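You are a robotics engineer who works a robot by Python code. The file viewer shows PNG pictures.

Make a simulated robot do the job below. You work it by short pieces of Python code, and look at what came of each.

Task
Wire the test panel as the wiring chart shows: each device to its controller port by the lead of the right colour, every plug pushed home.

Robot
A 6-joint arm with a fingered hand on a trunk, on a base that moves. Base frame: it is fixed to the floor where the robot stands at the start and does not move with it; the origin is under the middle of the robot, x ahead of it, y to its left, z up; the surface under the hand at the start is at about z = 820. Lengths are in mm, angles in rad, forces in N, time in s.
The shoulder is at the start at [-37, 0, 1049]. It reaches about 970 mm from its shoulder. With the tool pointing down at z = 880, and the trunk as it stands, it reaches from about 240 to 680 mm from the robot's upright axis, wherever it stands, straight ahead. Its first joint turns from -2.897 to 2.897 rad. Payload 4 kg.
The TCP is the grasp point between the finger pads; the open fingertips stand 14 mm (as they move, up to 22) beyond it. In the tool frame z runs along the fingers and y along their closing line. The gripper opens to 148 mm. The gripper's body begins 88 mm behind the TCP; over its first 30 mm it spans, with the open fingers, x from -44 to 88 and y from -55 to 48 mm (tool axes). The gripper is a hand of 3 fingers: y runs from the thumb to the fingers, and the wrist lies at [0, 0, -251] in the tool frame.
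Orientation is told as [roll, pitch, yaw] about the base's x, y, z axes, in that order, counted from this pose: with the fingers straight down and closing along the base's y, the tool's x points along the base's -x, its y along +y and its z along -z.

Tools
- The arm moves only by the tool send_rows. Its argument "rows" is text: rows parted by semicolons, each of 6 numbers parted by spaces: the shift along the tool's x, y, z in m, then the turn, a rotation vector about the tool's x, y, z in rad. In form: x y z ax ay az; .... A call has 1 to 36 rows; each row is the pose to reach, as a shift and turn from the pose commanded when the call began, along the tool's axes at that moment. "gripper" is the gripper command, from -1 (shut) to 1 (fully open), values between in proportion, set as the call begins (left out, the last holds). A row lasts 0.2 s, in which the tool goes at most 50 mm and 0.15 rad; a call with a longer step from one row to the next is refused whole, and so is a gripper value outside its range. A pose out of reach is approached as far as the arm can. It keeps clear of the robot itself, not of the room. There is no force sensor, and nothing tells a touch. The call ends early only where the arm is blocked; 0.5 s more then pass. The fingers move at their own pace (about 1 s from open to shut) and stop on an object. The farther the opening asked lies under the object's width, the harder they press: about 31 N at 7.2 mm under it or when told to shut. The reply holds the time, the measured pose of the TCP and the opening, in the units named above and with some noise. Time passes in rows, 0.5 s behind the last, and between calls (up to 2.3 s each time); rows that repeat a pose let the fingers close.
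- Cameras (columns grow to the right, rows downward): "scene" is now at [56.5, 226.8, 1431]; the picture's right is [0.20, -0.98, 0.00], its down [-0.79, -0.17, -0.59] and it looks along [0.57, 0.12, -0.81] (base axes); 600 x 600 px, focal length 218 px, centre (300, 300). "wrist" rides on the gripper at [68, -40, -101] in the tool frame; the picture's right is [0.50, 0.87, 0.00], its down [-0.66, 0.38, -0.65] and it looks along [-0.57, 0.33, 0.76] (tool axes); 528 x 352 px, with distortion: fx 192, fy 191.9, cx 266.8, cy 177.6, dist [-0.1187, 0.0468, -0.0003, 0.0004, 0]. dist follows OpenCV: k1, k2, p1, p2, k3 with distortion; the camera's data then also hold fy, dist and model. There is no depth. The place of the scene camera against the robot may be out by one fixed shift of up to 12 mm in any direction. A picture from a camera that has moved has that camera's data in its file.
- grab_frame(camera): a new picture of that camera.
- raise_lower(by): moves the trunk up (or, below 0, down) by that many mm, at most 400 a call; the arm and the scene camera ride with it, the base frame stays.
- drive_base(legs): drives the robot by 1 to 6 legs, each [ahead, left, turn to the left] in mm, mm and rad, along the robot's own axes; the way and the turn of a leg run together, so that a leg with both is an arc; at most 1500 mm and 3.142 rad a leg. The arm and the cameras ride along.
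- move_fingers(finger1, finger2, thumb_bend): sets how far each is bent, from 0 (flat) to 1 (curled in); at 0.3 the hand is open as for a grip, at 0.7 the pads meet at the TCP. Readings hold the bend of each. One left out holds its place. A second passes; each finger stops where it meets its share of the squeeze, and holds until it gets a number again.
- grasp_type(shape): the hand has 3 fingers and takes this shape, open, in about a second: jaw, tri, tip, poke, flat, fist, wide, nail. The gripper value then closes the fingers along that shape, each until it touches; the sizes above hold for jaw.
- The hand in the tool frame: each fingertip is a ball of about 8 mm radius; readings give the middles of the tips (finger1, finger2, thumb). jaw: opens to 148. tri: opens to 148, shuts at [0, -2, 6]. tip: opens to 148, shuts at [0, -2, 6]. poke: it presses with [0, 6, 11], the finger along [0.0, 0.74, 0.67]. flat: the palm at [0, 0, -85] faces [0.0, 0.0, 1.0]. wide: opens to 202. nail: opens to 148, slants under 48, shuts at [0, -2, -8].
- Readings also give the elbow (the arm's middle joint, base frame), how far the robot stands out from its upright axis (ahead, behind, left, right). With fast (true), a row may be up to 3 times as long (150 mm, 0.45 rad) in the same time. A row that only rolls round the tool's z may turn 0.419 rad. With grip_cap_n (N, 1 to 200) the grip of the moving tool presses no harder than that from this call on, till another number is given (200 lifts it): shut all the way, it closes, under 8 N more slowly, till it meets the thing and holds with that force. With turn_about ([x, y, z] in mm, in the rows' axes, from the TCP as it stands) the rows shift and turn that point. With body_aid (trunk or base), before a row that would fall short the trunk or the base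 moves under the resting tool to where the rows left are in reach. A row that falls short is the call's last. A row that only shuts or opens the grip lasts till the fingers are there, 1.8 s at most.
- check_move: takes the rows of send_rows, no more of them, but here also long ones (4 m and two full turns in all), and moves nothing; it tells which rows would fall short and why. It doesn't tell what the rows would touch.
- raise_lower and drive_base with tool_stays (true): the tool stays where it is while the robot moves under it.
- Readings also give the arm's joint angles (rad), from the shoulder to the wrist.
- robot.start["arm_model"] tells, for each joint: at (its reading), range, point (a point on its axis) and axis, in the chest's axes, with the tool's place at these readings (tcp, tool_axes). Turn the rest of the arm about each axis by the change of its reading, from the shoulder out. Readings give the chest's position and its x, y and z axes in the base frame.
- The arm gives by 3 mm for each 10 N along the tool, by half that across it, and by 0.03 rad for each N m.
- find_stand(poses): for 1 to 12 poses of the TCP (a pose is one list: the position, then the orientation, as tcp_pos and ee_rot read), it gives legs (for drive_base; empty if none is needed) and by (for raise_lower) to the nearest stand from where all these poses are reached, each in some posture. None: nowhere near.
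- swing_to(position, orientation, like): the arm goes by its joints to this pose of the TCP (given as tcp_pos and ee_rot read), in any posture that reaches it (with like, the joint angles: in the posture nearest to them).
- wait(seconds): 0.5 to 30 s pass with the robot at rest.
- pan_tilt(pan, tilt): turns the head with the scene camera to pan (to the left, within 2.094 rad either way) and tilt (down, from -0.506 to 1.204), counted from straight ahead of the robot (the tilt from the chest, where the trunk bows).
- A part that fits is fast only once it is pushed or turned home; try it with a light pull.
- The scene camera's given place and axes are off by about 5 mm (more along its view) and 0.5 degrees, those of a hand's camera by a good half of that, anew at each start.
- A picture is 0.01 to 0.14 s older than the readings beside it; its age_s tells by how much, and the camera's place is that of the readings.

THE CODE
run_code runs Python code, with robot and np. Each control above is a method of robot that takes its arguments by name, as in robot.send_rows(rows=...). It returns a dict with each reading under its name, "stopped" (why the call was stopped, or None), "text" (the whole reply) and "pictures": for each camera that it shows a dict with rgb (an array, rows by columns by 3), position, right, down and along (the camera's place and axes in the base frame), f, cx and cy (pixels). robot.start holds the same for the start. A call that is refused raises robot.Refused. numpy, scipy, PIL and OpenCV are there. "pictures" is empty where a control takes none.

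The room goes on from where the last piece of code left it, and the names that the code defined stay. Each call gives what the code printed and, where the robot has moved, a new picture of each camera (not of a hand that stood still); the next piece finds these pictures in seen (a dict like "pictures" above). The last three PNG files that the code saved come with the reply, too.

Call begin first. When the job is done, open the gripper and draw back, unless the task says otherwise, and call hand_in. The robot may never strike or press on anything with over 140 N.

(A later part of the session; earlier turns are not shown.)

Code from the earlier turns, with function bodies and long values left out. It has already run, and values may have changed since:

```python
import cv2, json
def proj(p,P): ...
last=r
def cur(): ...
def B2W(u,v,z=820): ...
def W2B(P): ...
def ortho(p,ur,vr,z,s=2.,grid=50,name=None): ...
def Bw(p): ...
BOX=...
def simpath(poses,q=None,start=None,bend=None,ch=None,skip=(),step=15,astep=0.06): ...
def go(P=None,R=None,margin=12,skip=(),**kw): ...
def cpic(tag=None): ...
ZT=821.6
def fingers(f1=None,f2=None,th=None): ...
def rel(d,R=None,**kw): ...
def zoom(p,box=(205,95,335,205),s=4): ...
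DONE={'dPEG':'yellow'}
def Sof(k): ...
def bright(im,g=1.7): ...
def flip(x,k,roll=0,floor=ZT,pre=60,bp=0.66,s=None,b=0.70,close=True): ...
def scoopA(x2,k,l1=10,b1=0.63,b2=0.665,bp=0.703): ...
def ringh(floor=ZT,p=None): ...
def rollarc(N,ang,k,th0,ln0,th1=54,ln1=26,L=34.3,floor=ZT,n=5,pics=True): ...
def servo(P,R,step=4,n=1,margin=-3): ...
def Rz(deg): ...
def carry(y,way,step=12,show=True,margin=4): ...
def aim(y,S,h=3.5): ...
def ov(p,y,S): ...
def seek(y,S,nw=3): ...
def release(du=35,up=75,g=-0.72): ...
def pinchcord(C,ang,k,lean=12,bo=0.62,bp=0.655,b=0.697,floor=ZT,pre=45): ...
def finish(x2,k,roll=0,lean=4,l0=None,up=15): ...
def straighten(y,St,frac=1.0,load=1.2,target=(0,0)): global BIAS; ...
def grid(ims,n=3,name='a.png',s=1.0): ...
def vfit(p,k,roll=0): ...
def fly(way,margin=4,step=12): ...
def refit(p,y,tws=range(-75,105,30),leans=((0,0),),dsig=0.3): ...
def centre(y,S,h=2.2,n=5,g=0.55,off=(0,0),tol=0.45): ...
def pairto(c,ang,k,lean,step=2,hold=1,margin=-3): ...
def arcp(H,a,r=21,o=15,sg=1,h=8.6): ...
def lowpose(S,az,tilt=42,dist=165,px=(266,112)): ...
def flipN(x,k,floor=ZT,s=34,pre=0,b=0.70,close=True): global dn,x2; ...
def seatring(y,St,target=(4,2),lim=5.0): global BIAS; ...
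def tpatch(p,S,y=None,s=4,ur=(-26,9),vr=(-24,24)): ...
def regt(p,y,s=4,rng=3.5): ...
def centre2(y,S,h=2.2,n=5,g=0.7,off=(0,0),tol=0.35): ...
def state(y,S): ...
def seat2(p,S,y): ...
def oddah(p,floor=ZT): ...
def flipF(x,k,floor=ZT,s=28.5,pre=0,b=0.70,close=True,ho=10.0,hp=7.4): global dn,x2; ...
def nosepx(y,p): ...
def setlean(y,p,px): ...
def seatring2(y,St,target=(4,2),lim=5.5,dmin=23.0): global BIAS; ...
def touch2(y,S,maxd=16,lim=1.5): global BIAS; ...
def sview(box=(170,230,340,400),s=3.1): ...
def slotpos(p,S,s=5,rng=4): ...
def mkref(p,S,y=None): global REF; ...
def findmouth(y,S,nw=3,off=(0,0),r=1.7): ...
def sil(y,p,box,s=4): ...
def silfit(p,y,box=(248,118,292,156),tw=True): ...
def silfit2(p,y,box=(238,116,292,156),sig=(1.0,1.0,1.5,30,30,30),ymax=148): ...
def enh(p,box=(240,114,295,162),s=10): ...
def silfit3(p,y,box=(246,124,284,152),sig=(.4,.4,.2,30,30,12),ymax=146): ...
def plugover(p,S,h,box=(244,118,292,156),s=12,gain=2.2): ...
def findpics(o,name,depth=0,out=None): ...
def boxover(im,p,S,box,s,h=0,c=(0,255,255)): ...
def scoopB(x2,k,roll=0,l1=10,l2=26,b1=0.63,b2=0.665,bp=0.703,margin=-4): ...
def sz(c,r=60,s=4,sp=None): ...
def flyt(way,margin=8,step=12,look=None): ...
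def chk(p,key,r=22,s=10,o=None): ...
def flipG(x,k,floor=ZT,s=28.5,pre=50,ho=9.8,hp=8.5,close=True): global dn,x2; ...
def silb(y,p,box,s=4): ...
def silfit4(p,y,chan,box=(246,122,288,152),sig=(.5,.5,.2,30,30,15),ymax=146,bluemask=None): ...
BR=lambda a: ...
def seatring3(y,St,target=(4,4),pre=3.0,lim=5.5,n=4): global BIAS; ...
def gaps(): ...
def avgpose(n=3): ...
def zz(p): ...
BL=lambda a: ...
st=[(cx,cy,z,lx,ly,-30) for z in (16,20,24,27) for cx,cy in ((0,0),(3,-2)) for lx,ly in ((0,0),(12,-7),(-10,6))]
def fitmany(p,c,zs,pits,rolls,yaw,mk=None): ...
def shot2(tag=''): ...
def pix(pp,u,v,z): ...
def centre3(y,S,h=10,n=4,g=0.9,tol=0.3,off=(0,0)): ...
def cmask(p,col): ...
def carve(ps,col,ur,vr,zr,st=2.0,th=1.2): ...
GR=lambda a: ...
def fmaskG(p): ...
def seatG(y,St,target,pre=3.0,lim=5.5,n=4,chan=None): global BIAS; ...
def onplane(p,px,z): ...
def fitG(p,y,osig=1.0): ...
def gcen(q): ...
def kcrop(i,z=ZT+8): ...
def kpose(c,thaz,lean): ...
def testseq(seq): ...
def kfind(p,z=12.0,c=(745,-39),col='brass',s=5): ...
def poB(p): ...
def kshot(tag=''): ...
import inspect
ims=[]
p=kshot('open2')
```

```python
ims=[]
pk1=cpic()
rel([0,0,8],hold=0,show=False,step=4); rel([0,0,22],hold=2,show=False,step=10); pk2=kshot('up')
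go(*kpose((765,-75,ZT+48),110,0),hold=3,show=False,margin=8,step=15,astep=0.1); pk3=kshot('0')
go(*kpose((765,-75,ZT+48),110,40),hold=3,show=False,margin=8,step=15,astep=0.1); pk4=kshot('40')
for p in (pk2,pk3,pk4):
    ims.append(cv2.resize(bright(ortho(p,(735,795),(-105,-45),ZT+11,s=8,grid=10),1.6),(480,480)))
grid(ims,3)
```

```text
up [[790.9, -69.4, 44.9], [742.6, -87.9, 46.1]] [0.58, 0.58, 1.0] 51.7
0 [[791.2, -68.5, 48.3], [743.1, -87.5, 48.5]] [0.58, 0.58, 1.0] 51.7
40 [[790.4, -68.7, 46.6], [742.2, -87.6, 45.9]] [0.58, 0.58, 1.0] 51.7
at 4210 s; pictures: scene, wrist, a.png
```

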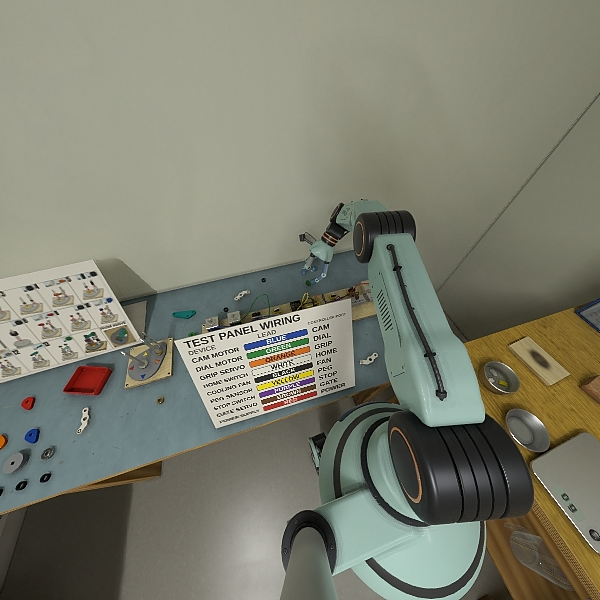

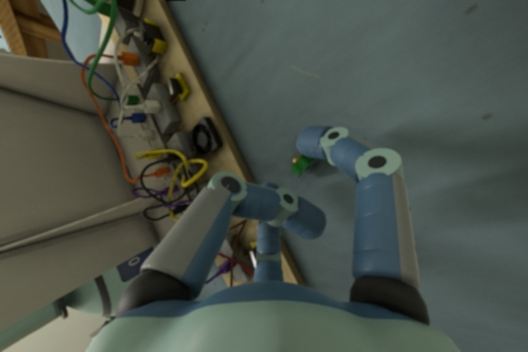

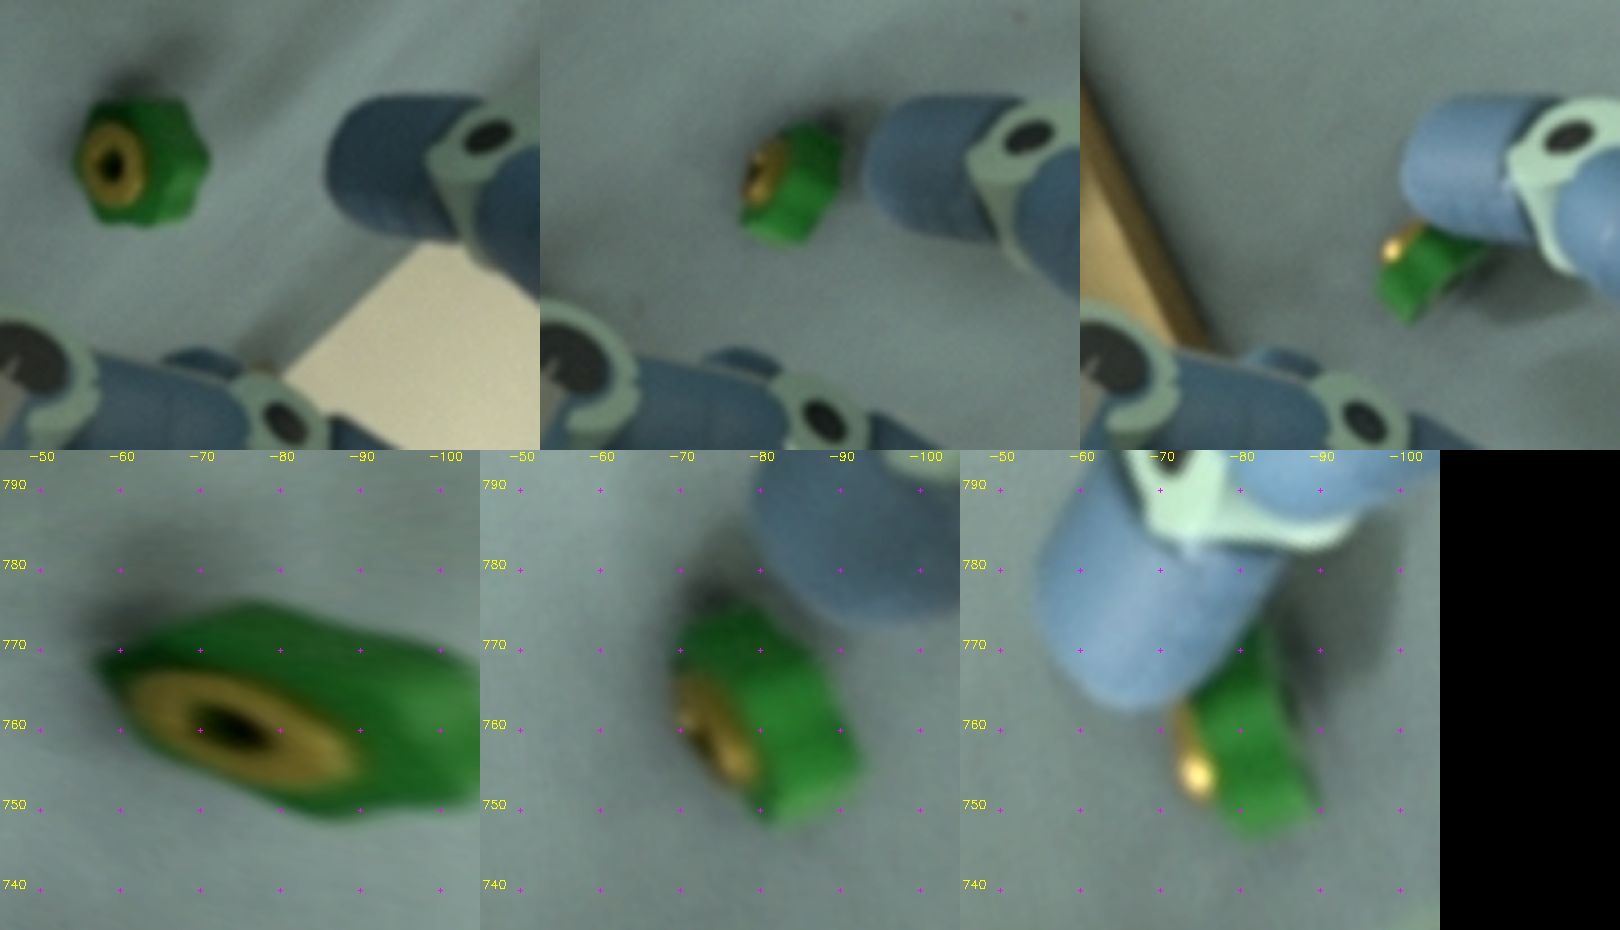

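```python
ims=[]
go(*kpose((775,-71,ZT+45),110,42),hold=3,show=False,margin=8,step=10,astep=0.1); pk5=cpic()
def kmask(p,c,s=6,r=24):
    q=proj(p,Bw(c)); box=(int(q[0]-r),int(q[1]-r),int(q[0]+r),int(q[1]+r))
    a=np.asarray(p['rgb']).astype(np.uint8)[box[1]:box[3],box[0]:box[2]]
    a=cv2.resize(a,None,fx=s,fy=s,interpolation=cv2.INTER_CUBIC); f=a.astype(float)+2
    return a,(f[...,1]/f[...,2]>1.45),box
def kpts(x,T=10,R_=11.2,A_=0.9):
    u,v,az,roll,zc=x; ax=np.array([np.cos(np.radians(az)),np.sin(np.radians(az)),0]); e1=np.array([ax[1],-ax[0],0]); e2=np.array([0,0,1.])
    t=np.radians(np.arange(0,360,6)); rr=R_+A_*np.cos(6*(t-np.radians(roll))); c=np.array([u,v,ZT+zc])
    ring=lambda h,r_:c+ax*h+(r_*np.cos(t))[:,None]*e1+(r_*np.sin(t))[:,None]*e2
    return ring(-T/2,rr),ring(T/2,rr),ring(T/2,7+0*t),ring(T/2+2,7+0*t)
def krender(p,x,box,s=6,**kw):
    rs=[(proj(p,B2W(r[:,0],r[:,1],r[:,2]))-box[:2]+0.5)*s-0.5 for r in kpts(x,**kw)]
    m=np.zeros(((box[3]-box[1])*s,(box[2]-box[0])*s),np.uint8); I=lambda a:np.round(a*16).astype(np.int32)
    for a,b in ((rs[0],rs[1]),(rs[2],rs[3])):
        cv2.fillPoly(m,[I(a)],255,shift=4); cv2.fillPoly(m,[I(b)],255,shift=4)
        for i in range(len(a)): j=(i+1)%len(a); cv2.fillConvexPoly(m,I(np.array([a[i],a[j],b[j],b[i]])),255,shift=4)
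    return m>0,rs
from scipy.optimize import minimize
views=[pk1,pk2,pk3,pk5]; MS=[kmask(p,[761,-80,ZT+11]) for p in views]
def cost(x): return sum(np.sum(krender(p,x[:5],m[2],T=x[5],R_=x[6])[0]^m[1])/m[1].sum() for p,m in zip(views,MS))
x0=np.array([761.5,-80,110,0,10.5,10,11.2]); 
res=minimize(cost,x0,method='Nelder-Mead',options=dict(initial_simplex=np.vstack([x0,x0+np.diag([2,2,6,10,1,1,1])]),maxfev=500,xatol=0.05,fatol=1e-3)); xk=res.x; print(np.round(xk,1),res.fun)
for p,m in zip(views,MS):
    a=bright(m[0],1.6).copy(); _,rs=krender(p,xk[:5],m[2],T=xk[5],R_=xk[6])
    for r in rs: cv2.polylines(a,[np.round(r).astype(np.int32)],True,(255,0,255),1)
    ims.append(cv2.resize(a,None,fx=1.5,fy=1.5))
ims.append(cv2.resize(bright(ortho(pk5,(735,795),(-105,-45),ZT+11,s=8,grid=10),1.6),(480,480)))
grid(ims,3)
```

```text
[763.1 -78.9 107.2 -15.5  12.6   9.3  10.8] 0.2952589216418978
at 4212 s; pictures: scene, wrist, a.png
```

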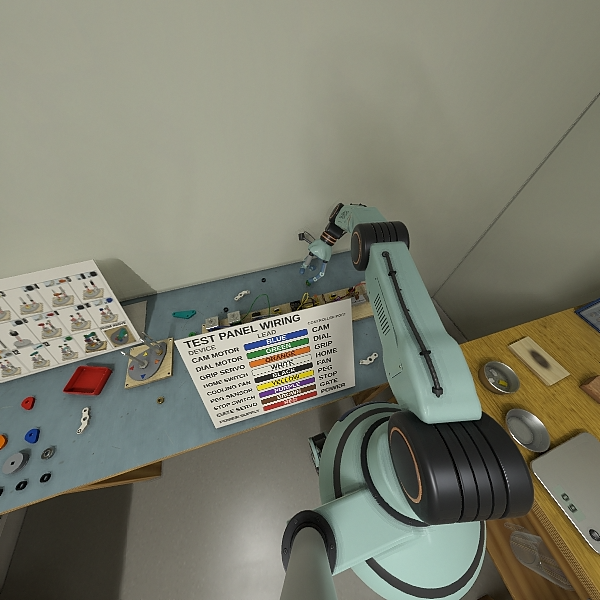

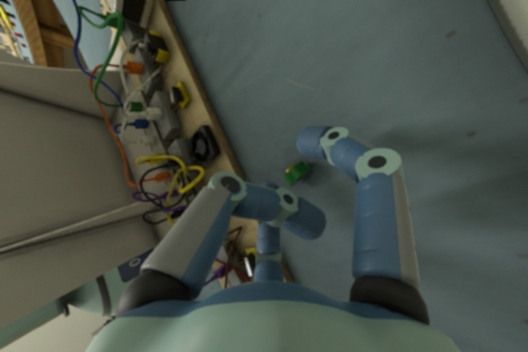

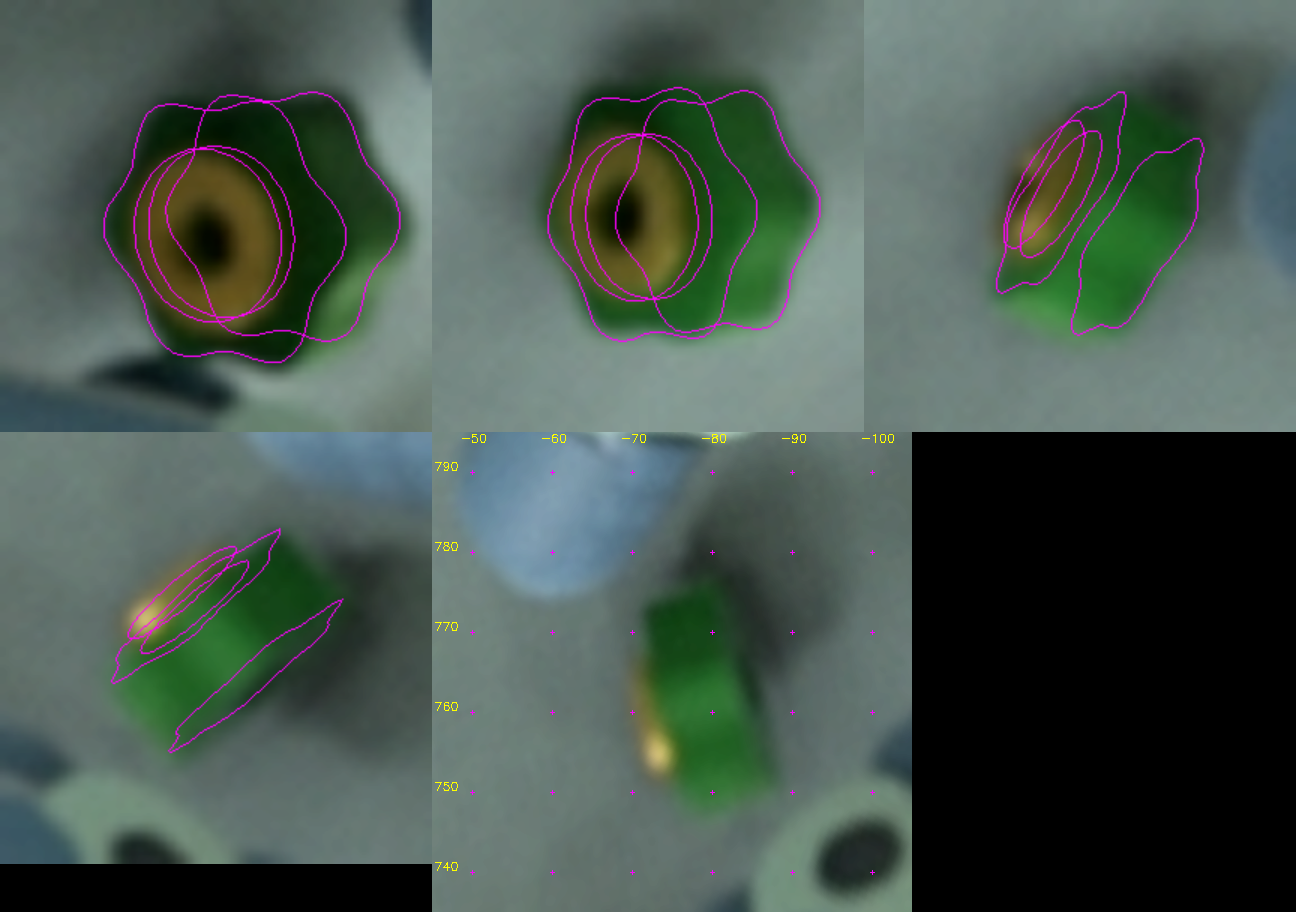

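```python
bend=np.array([0.6,0.6,1.0])
testseq([((763.7,-80.6,ZT+30),107,46),((763.7,-80.6,ZT+12),107,46),((763.7,-80.6,ZT+12),107,50),((766,-74,ZT+28),107,46),((766,-74,ZT+28),116,0),((766,-74,ZT+28),116,-40),((766,-74,ZT+9),116,-40),((766,-74,ZT+9),116,-43)])
```

```text
[764. -81.  30.] 107 46 True (21.3, 'table', 'finger') 0.49 0.03 (27.3, 'wall', 'cam') [0.3 1.3 0.  0.8 0.7 1.5 0.8]
[764. -81.  12.] 107 46 True (3.3, 'table', 'finger') 0.5 0.02 (27.3, 'wall', 'cam') [0.3 1.4 0.  0.7 0.7 1.5 0.8]
[764. -81.  12.] 107 50 True (2.7, 'table', 'finger') 0.41 0.06 (24.8, 'wall', 'cam') [0.3 1.4 0.  0.6 0.7 1.6 0.8]
[766. -74.  28.] 107 46 True (11.0, 'table', 'finger') 0.46 0.08 (25.0, 'wall', 'cam') [0.3 1.3 0.  0.8 0.7 1.5 0.8]
[766. -74.  28.] 116 0 True (19.2, 'table', 'tip') 0.56 0.08 (43.9, 'board', 'finger') [-0.   0.9  0.   1.4 -0.   0.8  1.1]
[766. -74.  28.] 116 -40 True (21.7, 'table', 'tip') 0.65 0.12 (39.7, 'pegc', 'finger') [-0.3  1.   0.   1.6 -1.2  0.8  2.3]
[766. -74.   9.] 116 -40 True (4.4, 'table', 'tip') 0.63 0.02 (32.1, 'fan', 'palm') [-0.3  1.   0.   1.5 -1.2  0.8  2.4]
[766. -74.   9.] 116 -43 True (4.3, 'table', 'finger') 0.57 0.06 (27.3, 'fan', 'palm') [-0.3  1.   0.   1.5 -1.2  0.8  2.4]
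at 4212 s; pictures: none, as the robot has not moved
```

```python
ims=[]
go(*kpose((763.7,-80.6,ZT+36),107,48),hold=3,show=False,margin=8,step=10); p=kshot('36'); print(poB(p)-[0,0,ZT])
def kfit(views,x0,free=(0,1,2)):
    MS=[kmask(p,[x0[0],x0[1],ZT+x0[4]]) for p in views]; x0=np.array(x0,float); free=list(free)
    def cost(y):
        x=x0.copy(); x[free]=y
        return sum(np.sum(krender(p,x[:5],m[2],T=x[5],R_=x[6])[0]^m[1])/m[1].sum() for p,m in zip(views,MS))
    y0=x0[free]; res=minimize(cost,y0,method='Nelder-Mead',options=dict(initial_simplex=np.vstack([y0,y0+np.diag(np.array([2,2,6,10,1,1,1])[free])]),maxfev=200,xatol=0.05,fatol=1e-3))
    x=x0.copy(); x[free]=res.x; print('kfit',np.round(x,1),round(res.fun,2)); return x
go(*kpose((763.7,-80.6,ZT+22),107,48),hold=2,show=False,margin=5,step=5); p=kshot('22'); print(poB(p)-[0,0,ZT]); kfit([p],xk)
grid(ims,3)
```

```text
36 [[789.8, -74.3, 34.1], [740.6, -90.3, 33.3]] [0.58, 0.58, 0.99] 51.7
[763.4 -79.3  36.7]
22 [[789.6, -74.8, 19.6], [740.4, -90.8, 18.8]] [0.58, 0.58, 1.0] 51.7
[762.5 -79.7  22.2]
kfit [762.1 -80.5 107.8 -15.5  12.6   9.3  10.8] 0.09
at 4214 s; pictures: scene, wrist, a.png
```

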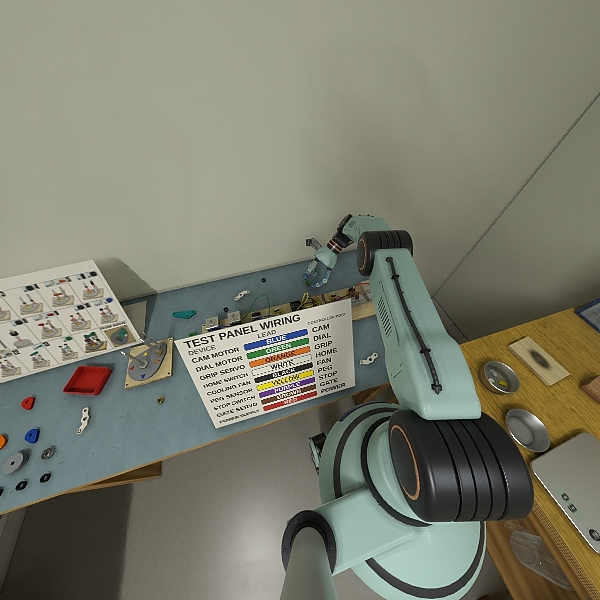

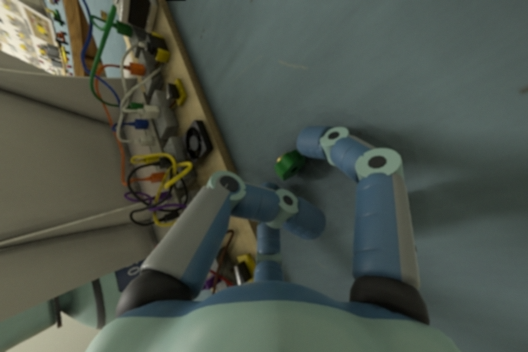

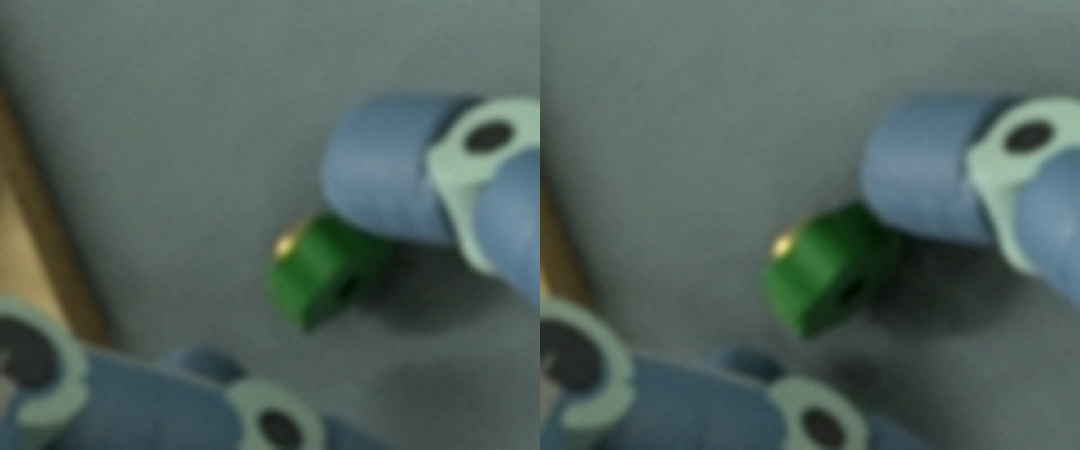

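```python
ims=[]
rel([0.4,-2.2,-4],hold=1,show=False,step=3); rel([0,0,-5],hold=3,show=False,step=3)
p=kshot('13'); print(poB(p)-[0,0,ZT]); x=kfit([p],xk)
fingers(0.606,0.606,None); p=kshot('0.606'); print(poB(p)-[0,0,ZT]); x=kfit([p],xk)
grid(ims,3)
```

```text
13 [[790.2, -77.0, 10.4], [741.0, -93.0, 9.5]] [0.58, 0.58, 1.0] 51.7
[763.6 -81.6  13. ]
kfit [763.4 -79.9 108.  -15.5  12.6   9.3  10.8] 0.09
0.606 [[786.9, -77.6, 10.4], [743.0, -89.6, 11.0]] [0.6, 0.6, 1.0] 45.5
[763.6 -81.6  13. ]
kfit [763.1 -80.  108.4 -15.5  12.6   9.3  10.8] 0.07
at 4218 s; pictures: scene, wrist, a.png
```

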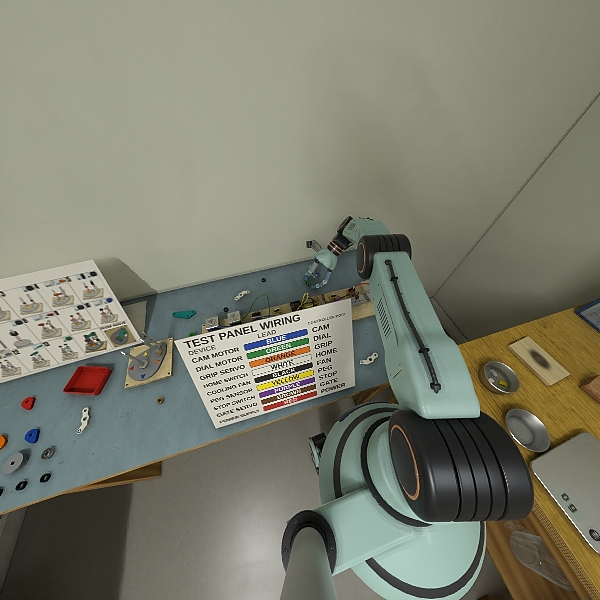

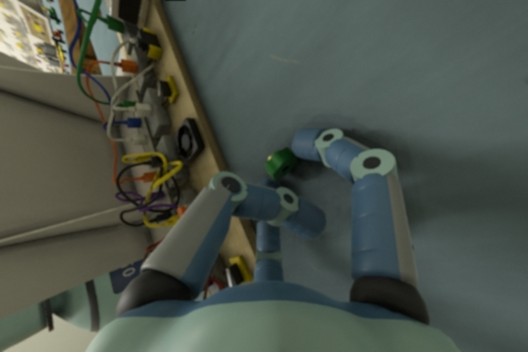

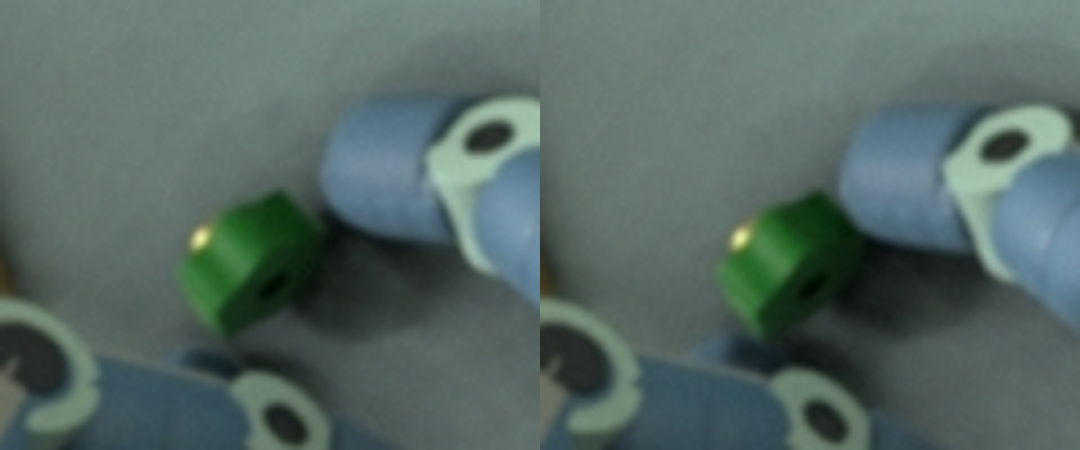

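```python
ims=[]
rel([-0.4,0.6,0.3],hold=2,show=False)
fingers(0.621,0.621,None); p=kshot('0.621')
fingers(0.645,0.645,None); p=kshot('0.645')
rel([0,0,4],hold=1,show=False); rel([0,0,6],hold=2,show=False); p=kshot('lift10'); print(poB(p)-[0,0,ZT])
grid(ims,3)
```

```text
0.621 [[783.2, -76.7, 11.1], [743.8, -87.6, 11.5]] [0.62, 0.62, 1.0] 40.8
0.645 [[780.9, -75.1, 11.6], [746.2, -84.9, 12.7]] [0.63, 0.63, 1.0] 36.1
lift10 [[780.9, -75.2, 23.5], [746.1, -85.0, 24.7]] [0.63, 0.63, 1.0] 36.1
[763.  -81.8  24.4]
at 4223 s; pictures: scene, wrist, a.png
```

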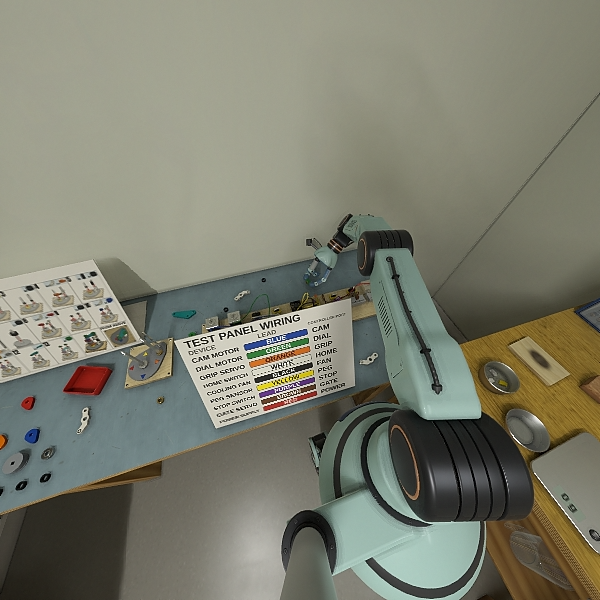

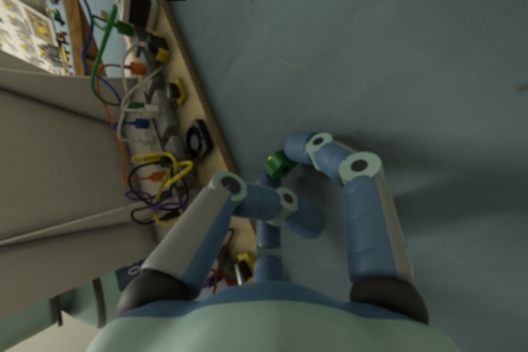

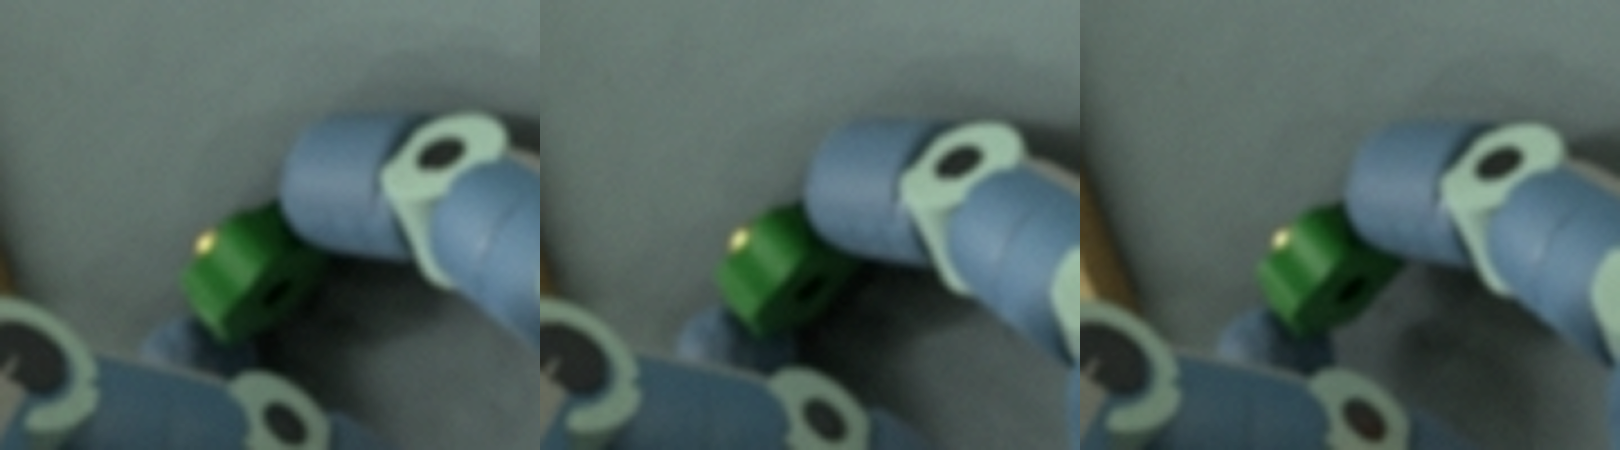

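```python
ims=[]
go(*kpose((765.5,-76,ZT+27),110,30),hold=0,show=False,margin=4,step=10,astep=0.08)
go(*kpose((766,-74,ZT+27),116,0),hold=1,show=False,margin=8,step=10,astep=0.08); p=kshot('0')
go(*kpose((766,-73.5,ZT+25),116,-42),hold=2,show=False,margin=8,step=15,astep=0.08); p=kshot('turned'); print(poB(p)-[0,0,ZT])
go(*kpose((766,-73.5,ZT+13),116,-42),hold=2,show=False,margin=4,step=5); p=kshot('13'); print(poB(p)-[0,0,ZT])
grid(ims,3)
```

```text
0 [[783.1, -64.6, 26.2], [750.1, -79.4, 26.3]] [0.63, 0.63, 1.0] 36.1
turned [[783.9, -66.0, 25.5], [751.0, -80.9, 24.7]] [0.63, 0.63, 1.0] 36.1
[766.4 -75.   26.2]
13 [[783.8, -65.6, 12.7], [750.9, -80.5, 11.9]] [0.63, 0.63, 1.0] 36.1
[767.2 -73.7  13.4]
at 4229 s; pictures: scene, wrist, a.png
```

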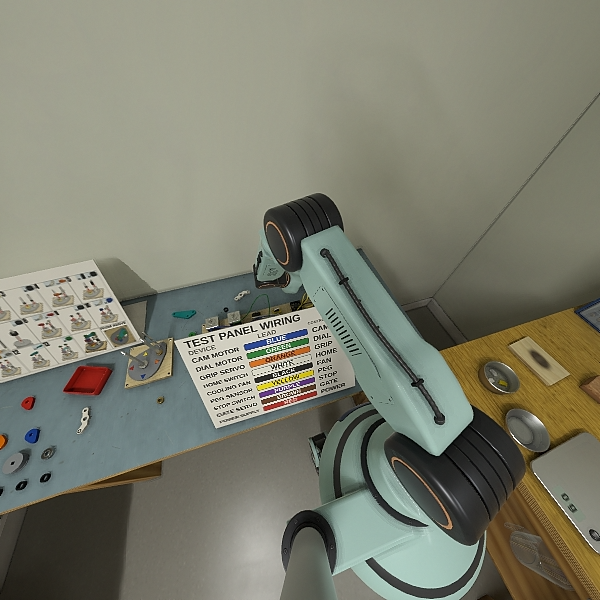

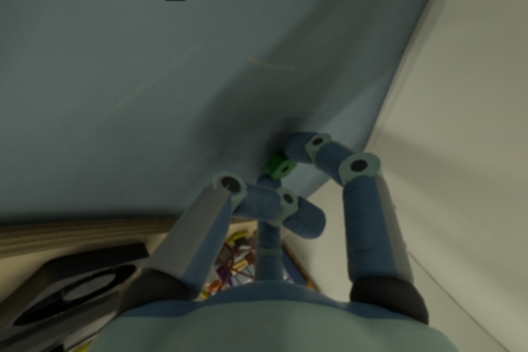

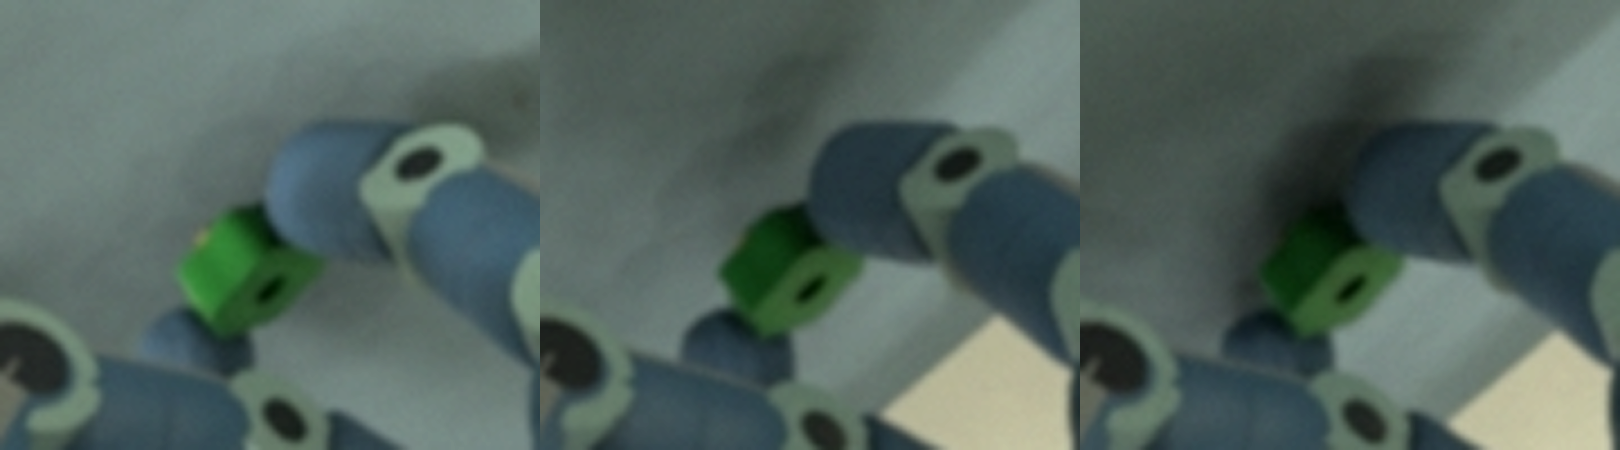

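```python
ims=[]
rel([0,0,-3],hold=2,show=False,step=2); p=kshot('10')
rel([0,0,-1.5],hold=2,show=False); p=kshot('8.5')
fingers(0.612,0.612,None); p=kshot('eased')
fingers(0.585,0.585,None); p=kshot('open')
rel([0,0,8],hold=0,show=False,step=4); rel([0,0,30],hold=2,show=False,step=10); kshot('up')
go(*kpose((778,-70,ZT+55),110,35),hold=3,show=False,margin=8,step=15,astep=0.1); pk6=cpic()
cc=kfind(pk6,z=12,c=(767,-73),col='green')
grid(ims,3)
```

```text
10 [[782.9, -65.3, 10.2], [750.0, -80.2, 9.5]] [0.63, 0.63, 1.0] 36.1
8.5 [[782.2, -67.7, 8.1], [750.0, -83.2, 9.3]] [0.63, 0.63, 1.0] 35.7
eased [[785.9, -65.2, 9.3], [748.3, -85.1, 9.0]] [0.61, 0.61, 1.0] 42.5
open [[791.3, -65.3, 11.7], [745.5, -88.4, 11.5]] [0.58, 0.58, 1.0] 51.3
up [[790.9, -64.3, 50.2], [745.0, -87.4, 50.1]] [0.58, 0.58, 1.0] 51.3
knob [768.6 -79.1] dia 25.6
at 4238 s; pictures: scene, wrist, a.png
```

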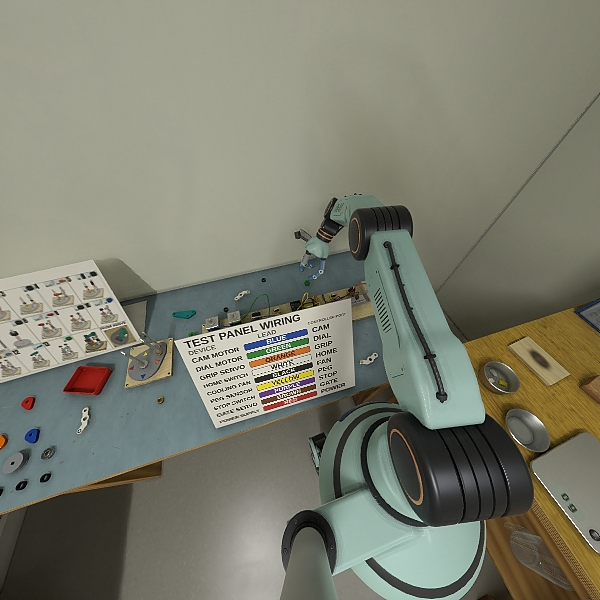

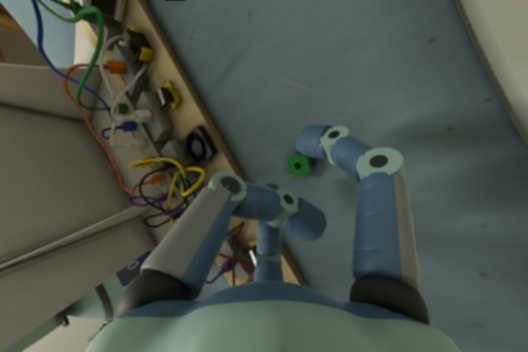

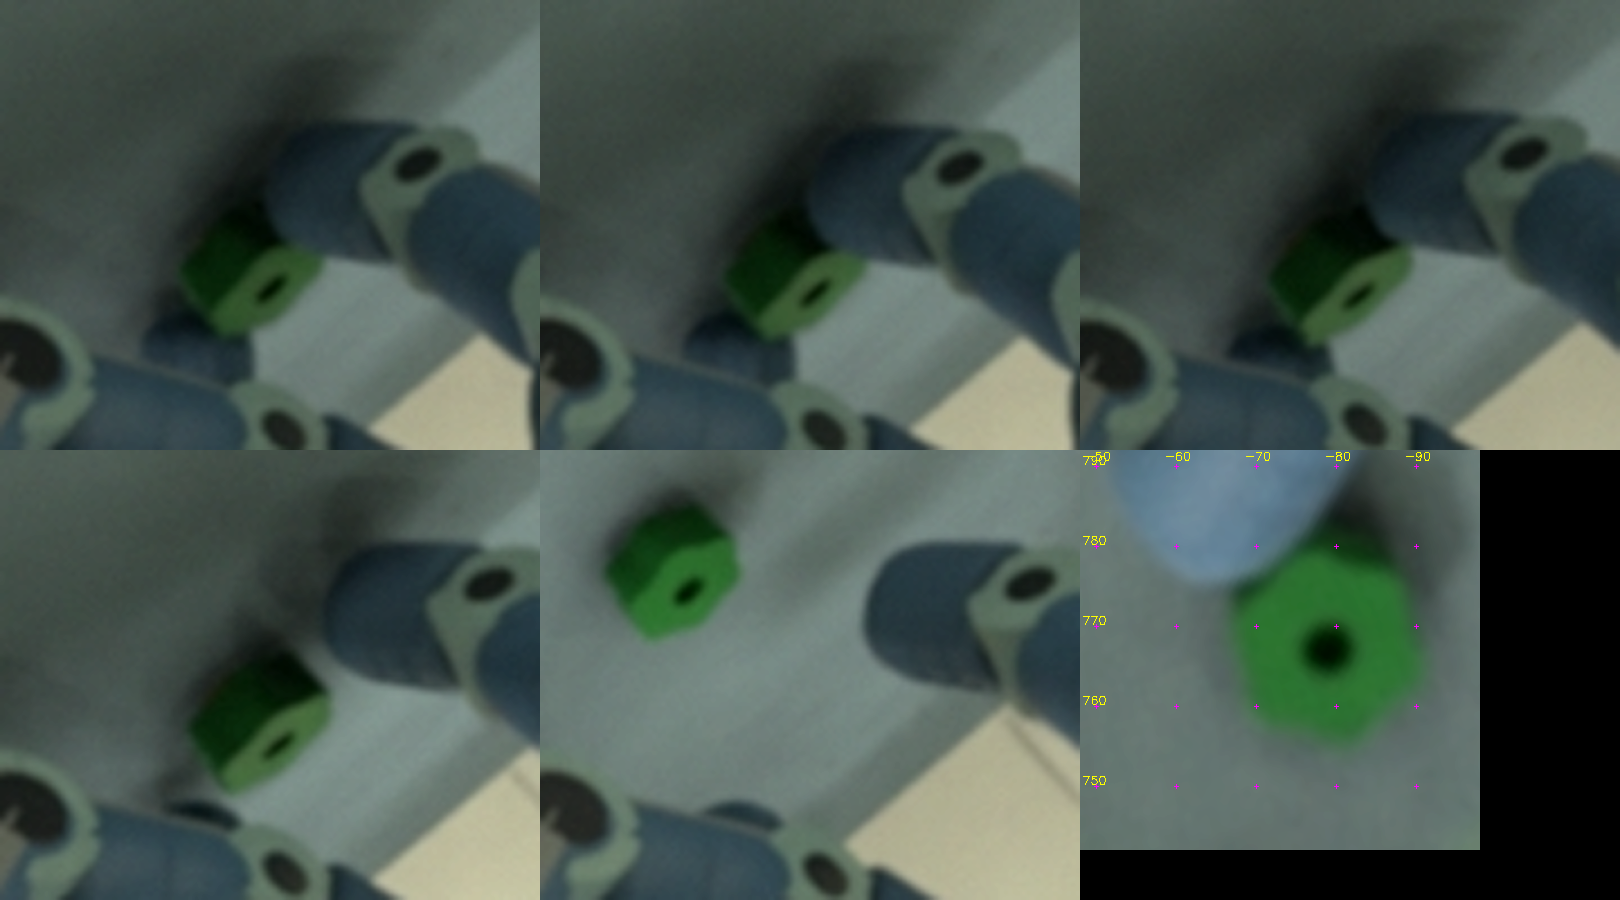

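```python
ims=[]
go(*kpose((775,-72,ZT+150),110,10),hold=1,show=False,margin=8,step=30,astep=0.12)
st()
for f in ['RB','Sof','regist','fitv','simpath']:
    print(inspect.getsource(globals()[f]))
print(DONE)
for k in DONE: print(k,np.round(Sof(k),1))
print({k:np.round(v,0).tolist() if not isinstance(v,dict) else v for k,v in BOX.items()} if isinstance(BOX,dict) else BOX)
```

```text
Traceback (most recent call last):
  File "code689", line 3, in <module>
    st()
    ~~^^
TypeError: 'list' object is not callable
at 4240 s; pictures: scene, wrist
```

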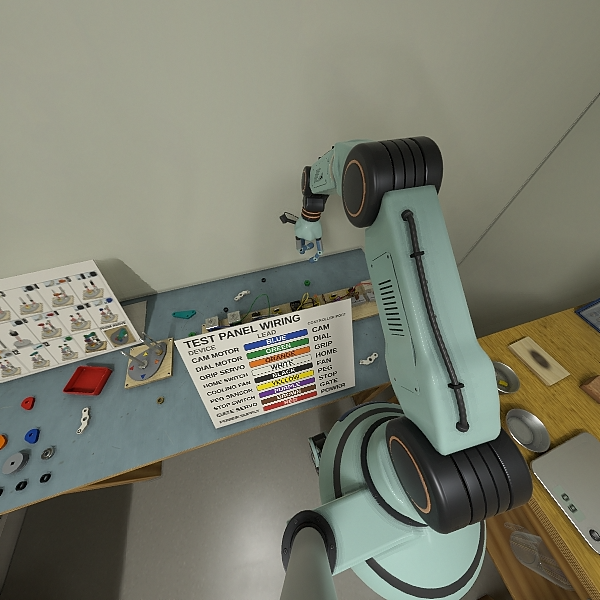

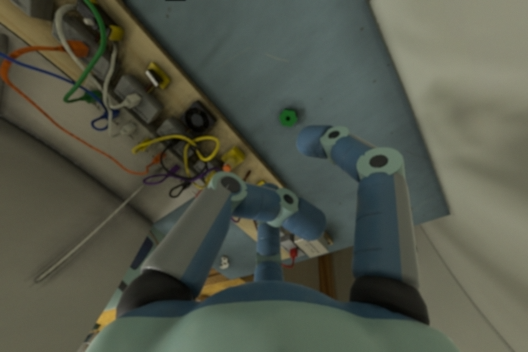

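```python
def st():
    P,R=cur(); print('tcp bench',np.round(W2B(P),1),'bend',last['bend'])
st()
print(DONE)
for k in DONE: print(k,np.round(Sof(k),1))
print(BOX)
```

```text
tcp bench [772.7 -63.2 978.8] bend [0.58, 0.58, 1.0]
{'dPEG': 'yellow', 'dGRIP': 'orange', 'cGRIP': 'orange', 'cPEG': 'yellow', 'dFAN': 'black', 'dSTOP': 'purple', 'cSTOP': 'purple', 'cFAN': 'black', 'dPOWER': 'red', 'cPOWER': 'red', 'dHOME': 'white', 'cHOME': 'white', 'dGATE': 'brown', 'cGATE': 'brown', 'cCAM': 'blue', 'dCAM': 'blue', 'dDIAL': 'green', 'cDIAL': 'green'}
dPEG [620.9 -75.7 852.6]
dGRIP [621.1 152.4 852.6]
cGRIP [573.9   0.4 852.6]
cPEG [573.9  30.4 852.6]
dFAN [621.    0.3 852.6]
dSTOP [ 620.8 -151.7  852.6]
cSTOP [573.8 -29.7 852.6]
cFAN [573.8 -59.8 852.6]
dPOWER [ 622.4 -302.9  852.6]
cPOWER [573.8 -89.8 852.6]
dHOME [621.   76.3 852.6]
cHOME [573.9  60.5 852.6]
dGATE [ 620.8 -227.7  852.6]
cGATE [ 573.8 -119.9  852.6]
cCAM [573.9  90.6 852.6]
dCAM [621.2 304.4 852.6]
dDIAL [621.2 228.4 852.6]
cDIAL [574.  120.7 852.6]
{'table': ([316, -395, 780], [900, 1700, 820]), 'wall': ([898, -2000, 0], [1000, 2000, 3000]), 'board': ([544, -357, 820], [691, 357, 835]), 'ctrl': ([548, -140, 820], [592, 141, 853]), 'devs': ([599, -335, 820], [633, 335, 853]), 'psu': ([644, -336, 820], [692, -272, 870]), 'strut1': ([400, -20, 820], [470, -4, 990]), 'strut1b': ([470, -20, 820], [530, -4, 910]), 'strut2': ([400, 232, 820], [470, 250, 990]), 'strut2b': ([470, 232, 820], [530, 250, 910]), 'camstand': ([530, 450, 820], [690, 600, 960]), 'camchart': ([640, 560, 820], [900, 1050, 1090]), 'rbench': ([-1500, -1100, 780], [360, -400, 900]), 'pegb': ([651, -89, 820], [677, -63, 848]), 'pegc': ([657, -82, 820], [670, -69, 877]), 'sw1': ([653, 58, 820], [674, 94, 856]), 'sw2': ([653, -170, 820], [674, -134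, 856]), 'sv1': ([653, 133, 820], [674, 171, 869]), 'sv2': ([653, -247, 820], [674, -209, 869]), 'fan': ([642, -21, 820], [685, 21, 847]), 'tray': ([540, 620, 820], [680, 790, 850]), 'motD': ([644, 207, 820], [687, 250, 873]), 'motC': ([644, 283, 820], [687, 326, 873]), 'shD': ([662.5, 226, 820], [667.5, 231, 896]), 'shC': ([662.5, 302, 820], [667.5, 307, 896])}
at 4240 s; pictures: none, as the robot has not moved
```

```python
fingers(0.6,0.6,0.6)
bend=np.array(last['bend'])
for v in (-290,-190,-90,0,90,200,290):
    for az,tilt,dist,px in ((-180,28,200,(266,90)),(-180,15,200,(266,60)),(-150,20,200,(266,70))):
        P,R,el=lowpose(np.array([600,v,857.]),az,tilt=tilt,dist=dist,px=px)
        s=simpath([(P,R)]); print(v,az,tilt,np.round(W2B(P)),round(el),s['ok'],s['clear'],s.get('jm'))
```

```text
-290 -180 28 [ 619. -293.  945.] 46 True (45.7, 'wall', 'cam') 0.65
-290 -180 15 [ 575. -293.  959.] 66 True (48.6, 'wall', 'cam') 0.87
-290 -150 20 [ 594. -297.  956.] 59 True (49.3, 'wall', 'cam') 0.91
-190 -180 28 [ 619. -193.  945.] 46 True (46.1, 'wall', 'cam') 0.71
-190 -180 15 [ 575. -193.  959.] 66 True (50.5, 'wall', 'cam') 0.74
-190 -150 20 [ 594. -197.  956.] 59 True (51.6, 'wall', 'cam') 0.81
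-90 -180 28 [619. -93. 945.] 46 True (46.1, 'wall', 'cam') 0.73
-90 -180 15 [575. -93. 959.] 66 True (50.5, 'wall', 'cam') 0.68
-90 -150 20 [594. -97. 956.] 59 True (52.9, 'wall', 'cam') 0.78
0 -180 28 [619.  -3. 945.] 46 True (46.1, 'wall', 'cam') 0.73
0 -180 15 [575.  -3. 959.] 66 True (45.0, 'strut1b', 'tip') 0.69
0 -150 20 [594.  -7. 956.] 59 True (52.9, 'wall', 'cam') 0.82
90 -180 28 [619.  87. 945.] 46 True (46.1, 'wall', 'cam') 0.7
90 -180 15 [575.  87. 959.] 66 True (50.0, 'wall', 'cam') 0.64
90 -150 20 [594.  83. 956.] 59 True (51.0, 'wall', 'cam') 0.9
200 -180 28 [619. 197. 945.] 46 True (45.4, 'wall', 'cam') 0.54
200 -180 15 [575. 197. 959.] 66 True (48.3, 'wall', 'cam') 0.47
200 -150 20 [594. 193. 956.] 59 True (49.0, 'wall', 'cam') 0.79
290 -180 28 [619. 287. 945.] 46 True (35.4, 'shD', 'tip') 0.41
290 -180 15 [575. 287. 959.] 66 True (47.3, 'wall', 'cam') 0.34
290 -150 20 [594. 283. 956.] 59 True (47.6, 'wall', 'cam') 0.65
at 4241 s; pictures: scene, wrist
```

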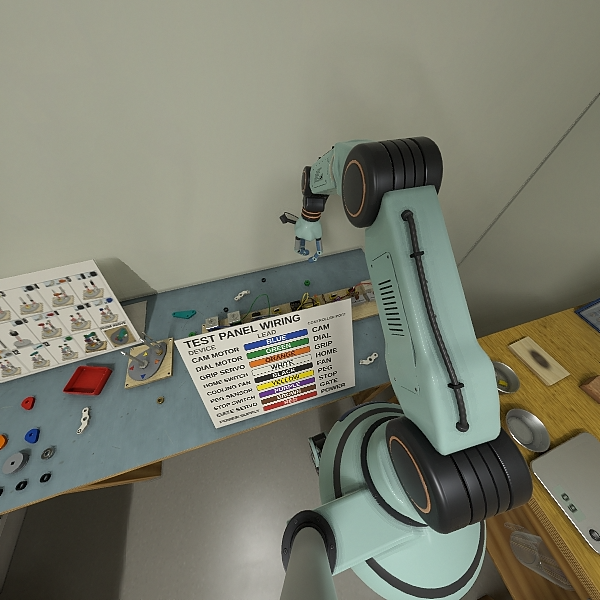

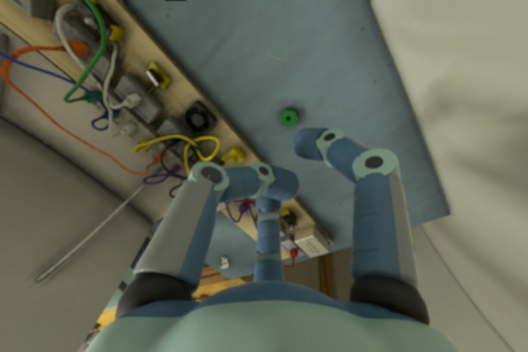

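```python
rel([0,0,50],show=False)
ims=[]; OV=[]
for v in (-200,0,200):
    P,R,el=lowpose(np.array([600,v,857.]),-180,tilt=32,dist=260,px=(266,95))
    print(np.round(W2B(P)),round(el)); go(P,R,hold=3,show=False); p=cpic(); OV.append(p)
    ims.append(bright(zoom(p,(60,0,480,200),4.5),1.3))
grid(ims[:2],1,'a.png'); grid(ims[2:],1,'b.png')
```

```text
[ 673. -203.  979.] 40
[673.  -3. 979.] 40
[673. 197. 979.] 40
at 4248 s; pictures: scene, wrist, a.png, b.png
```

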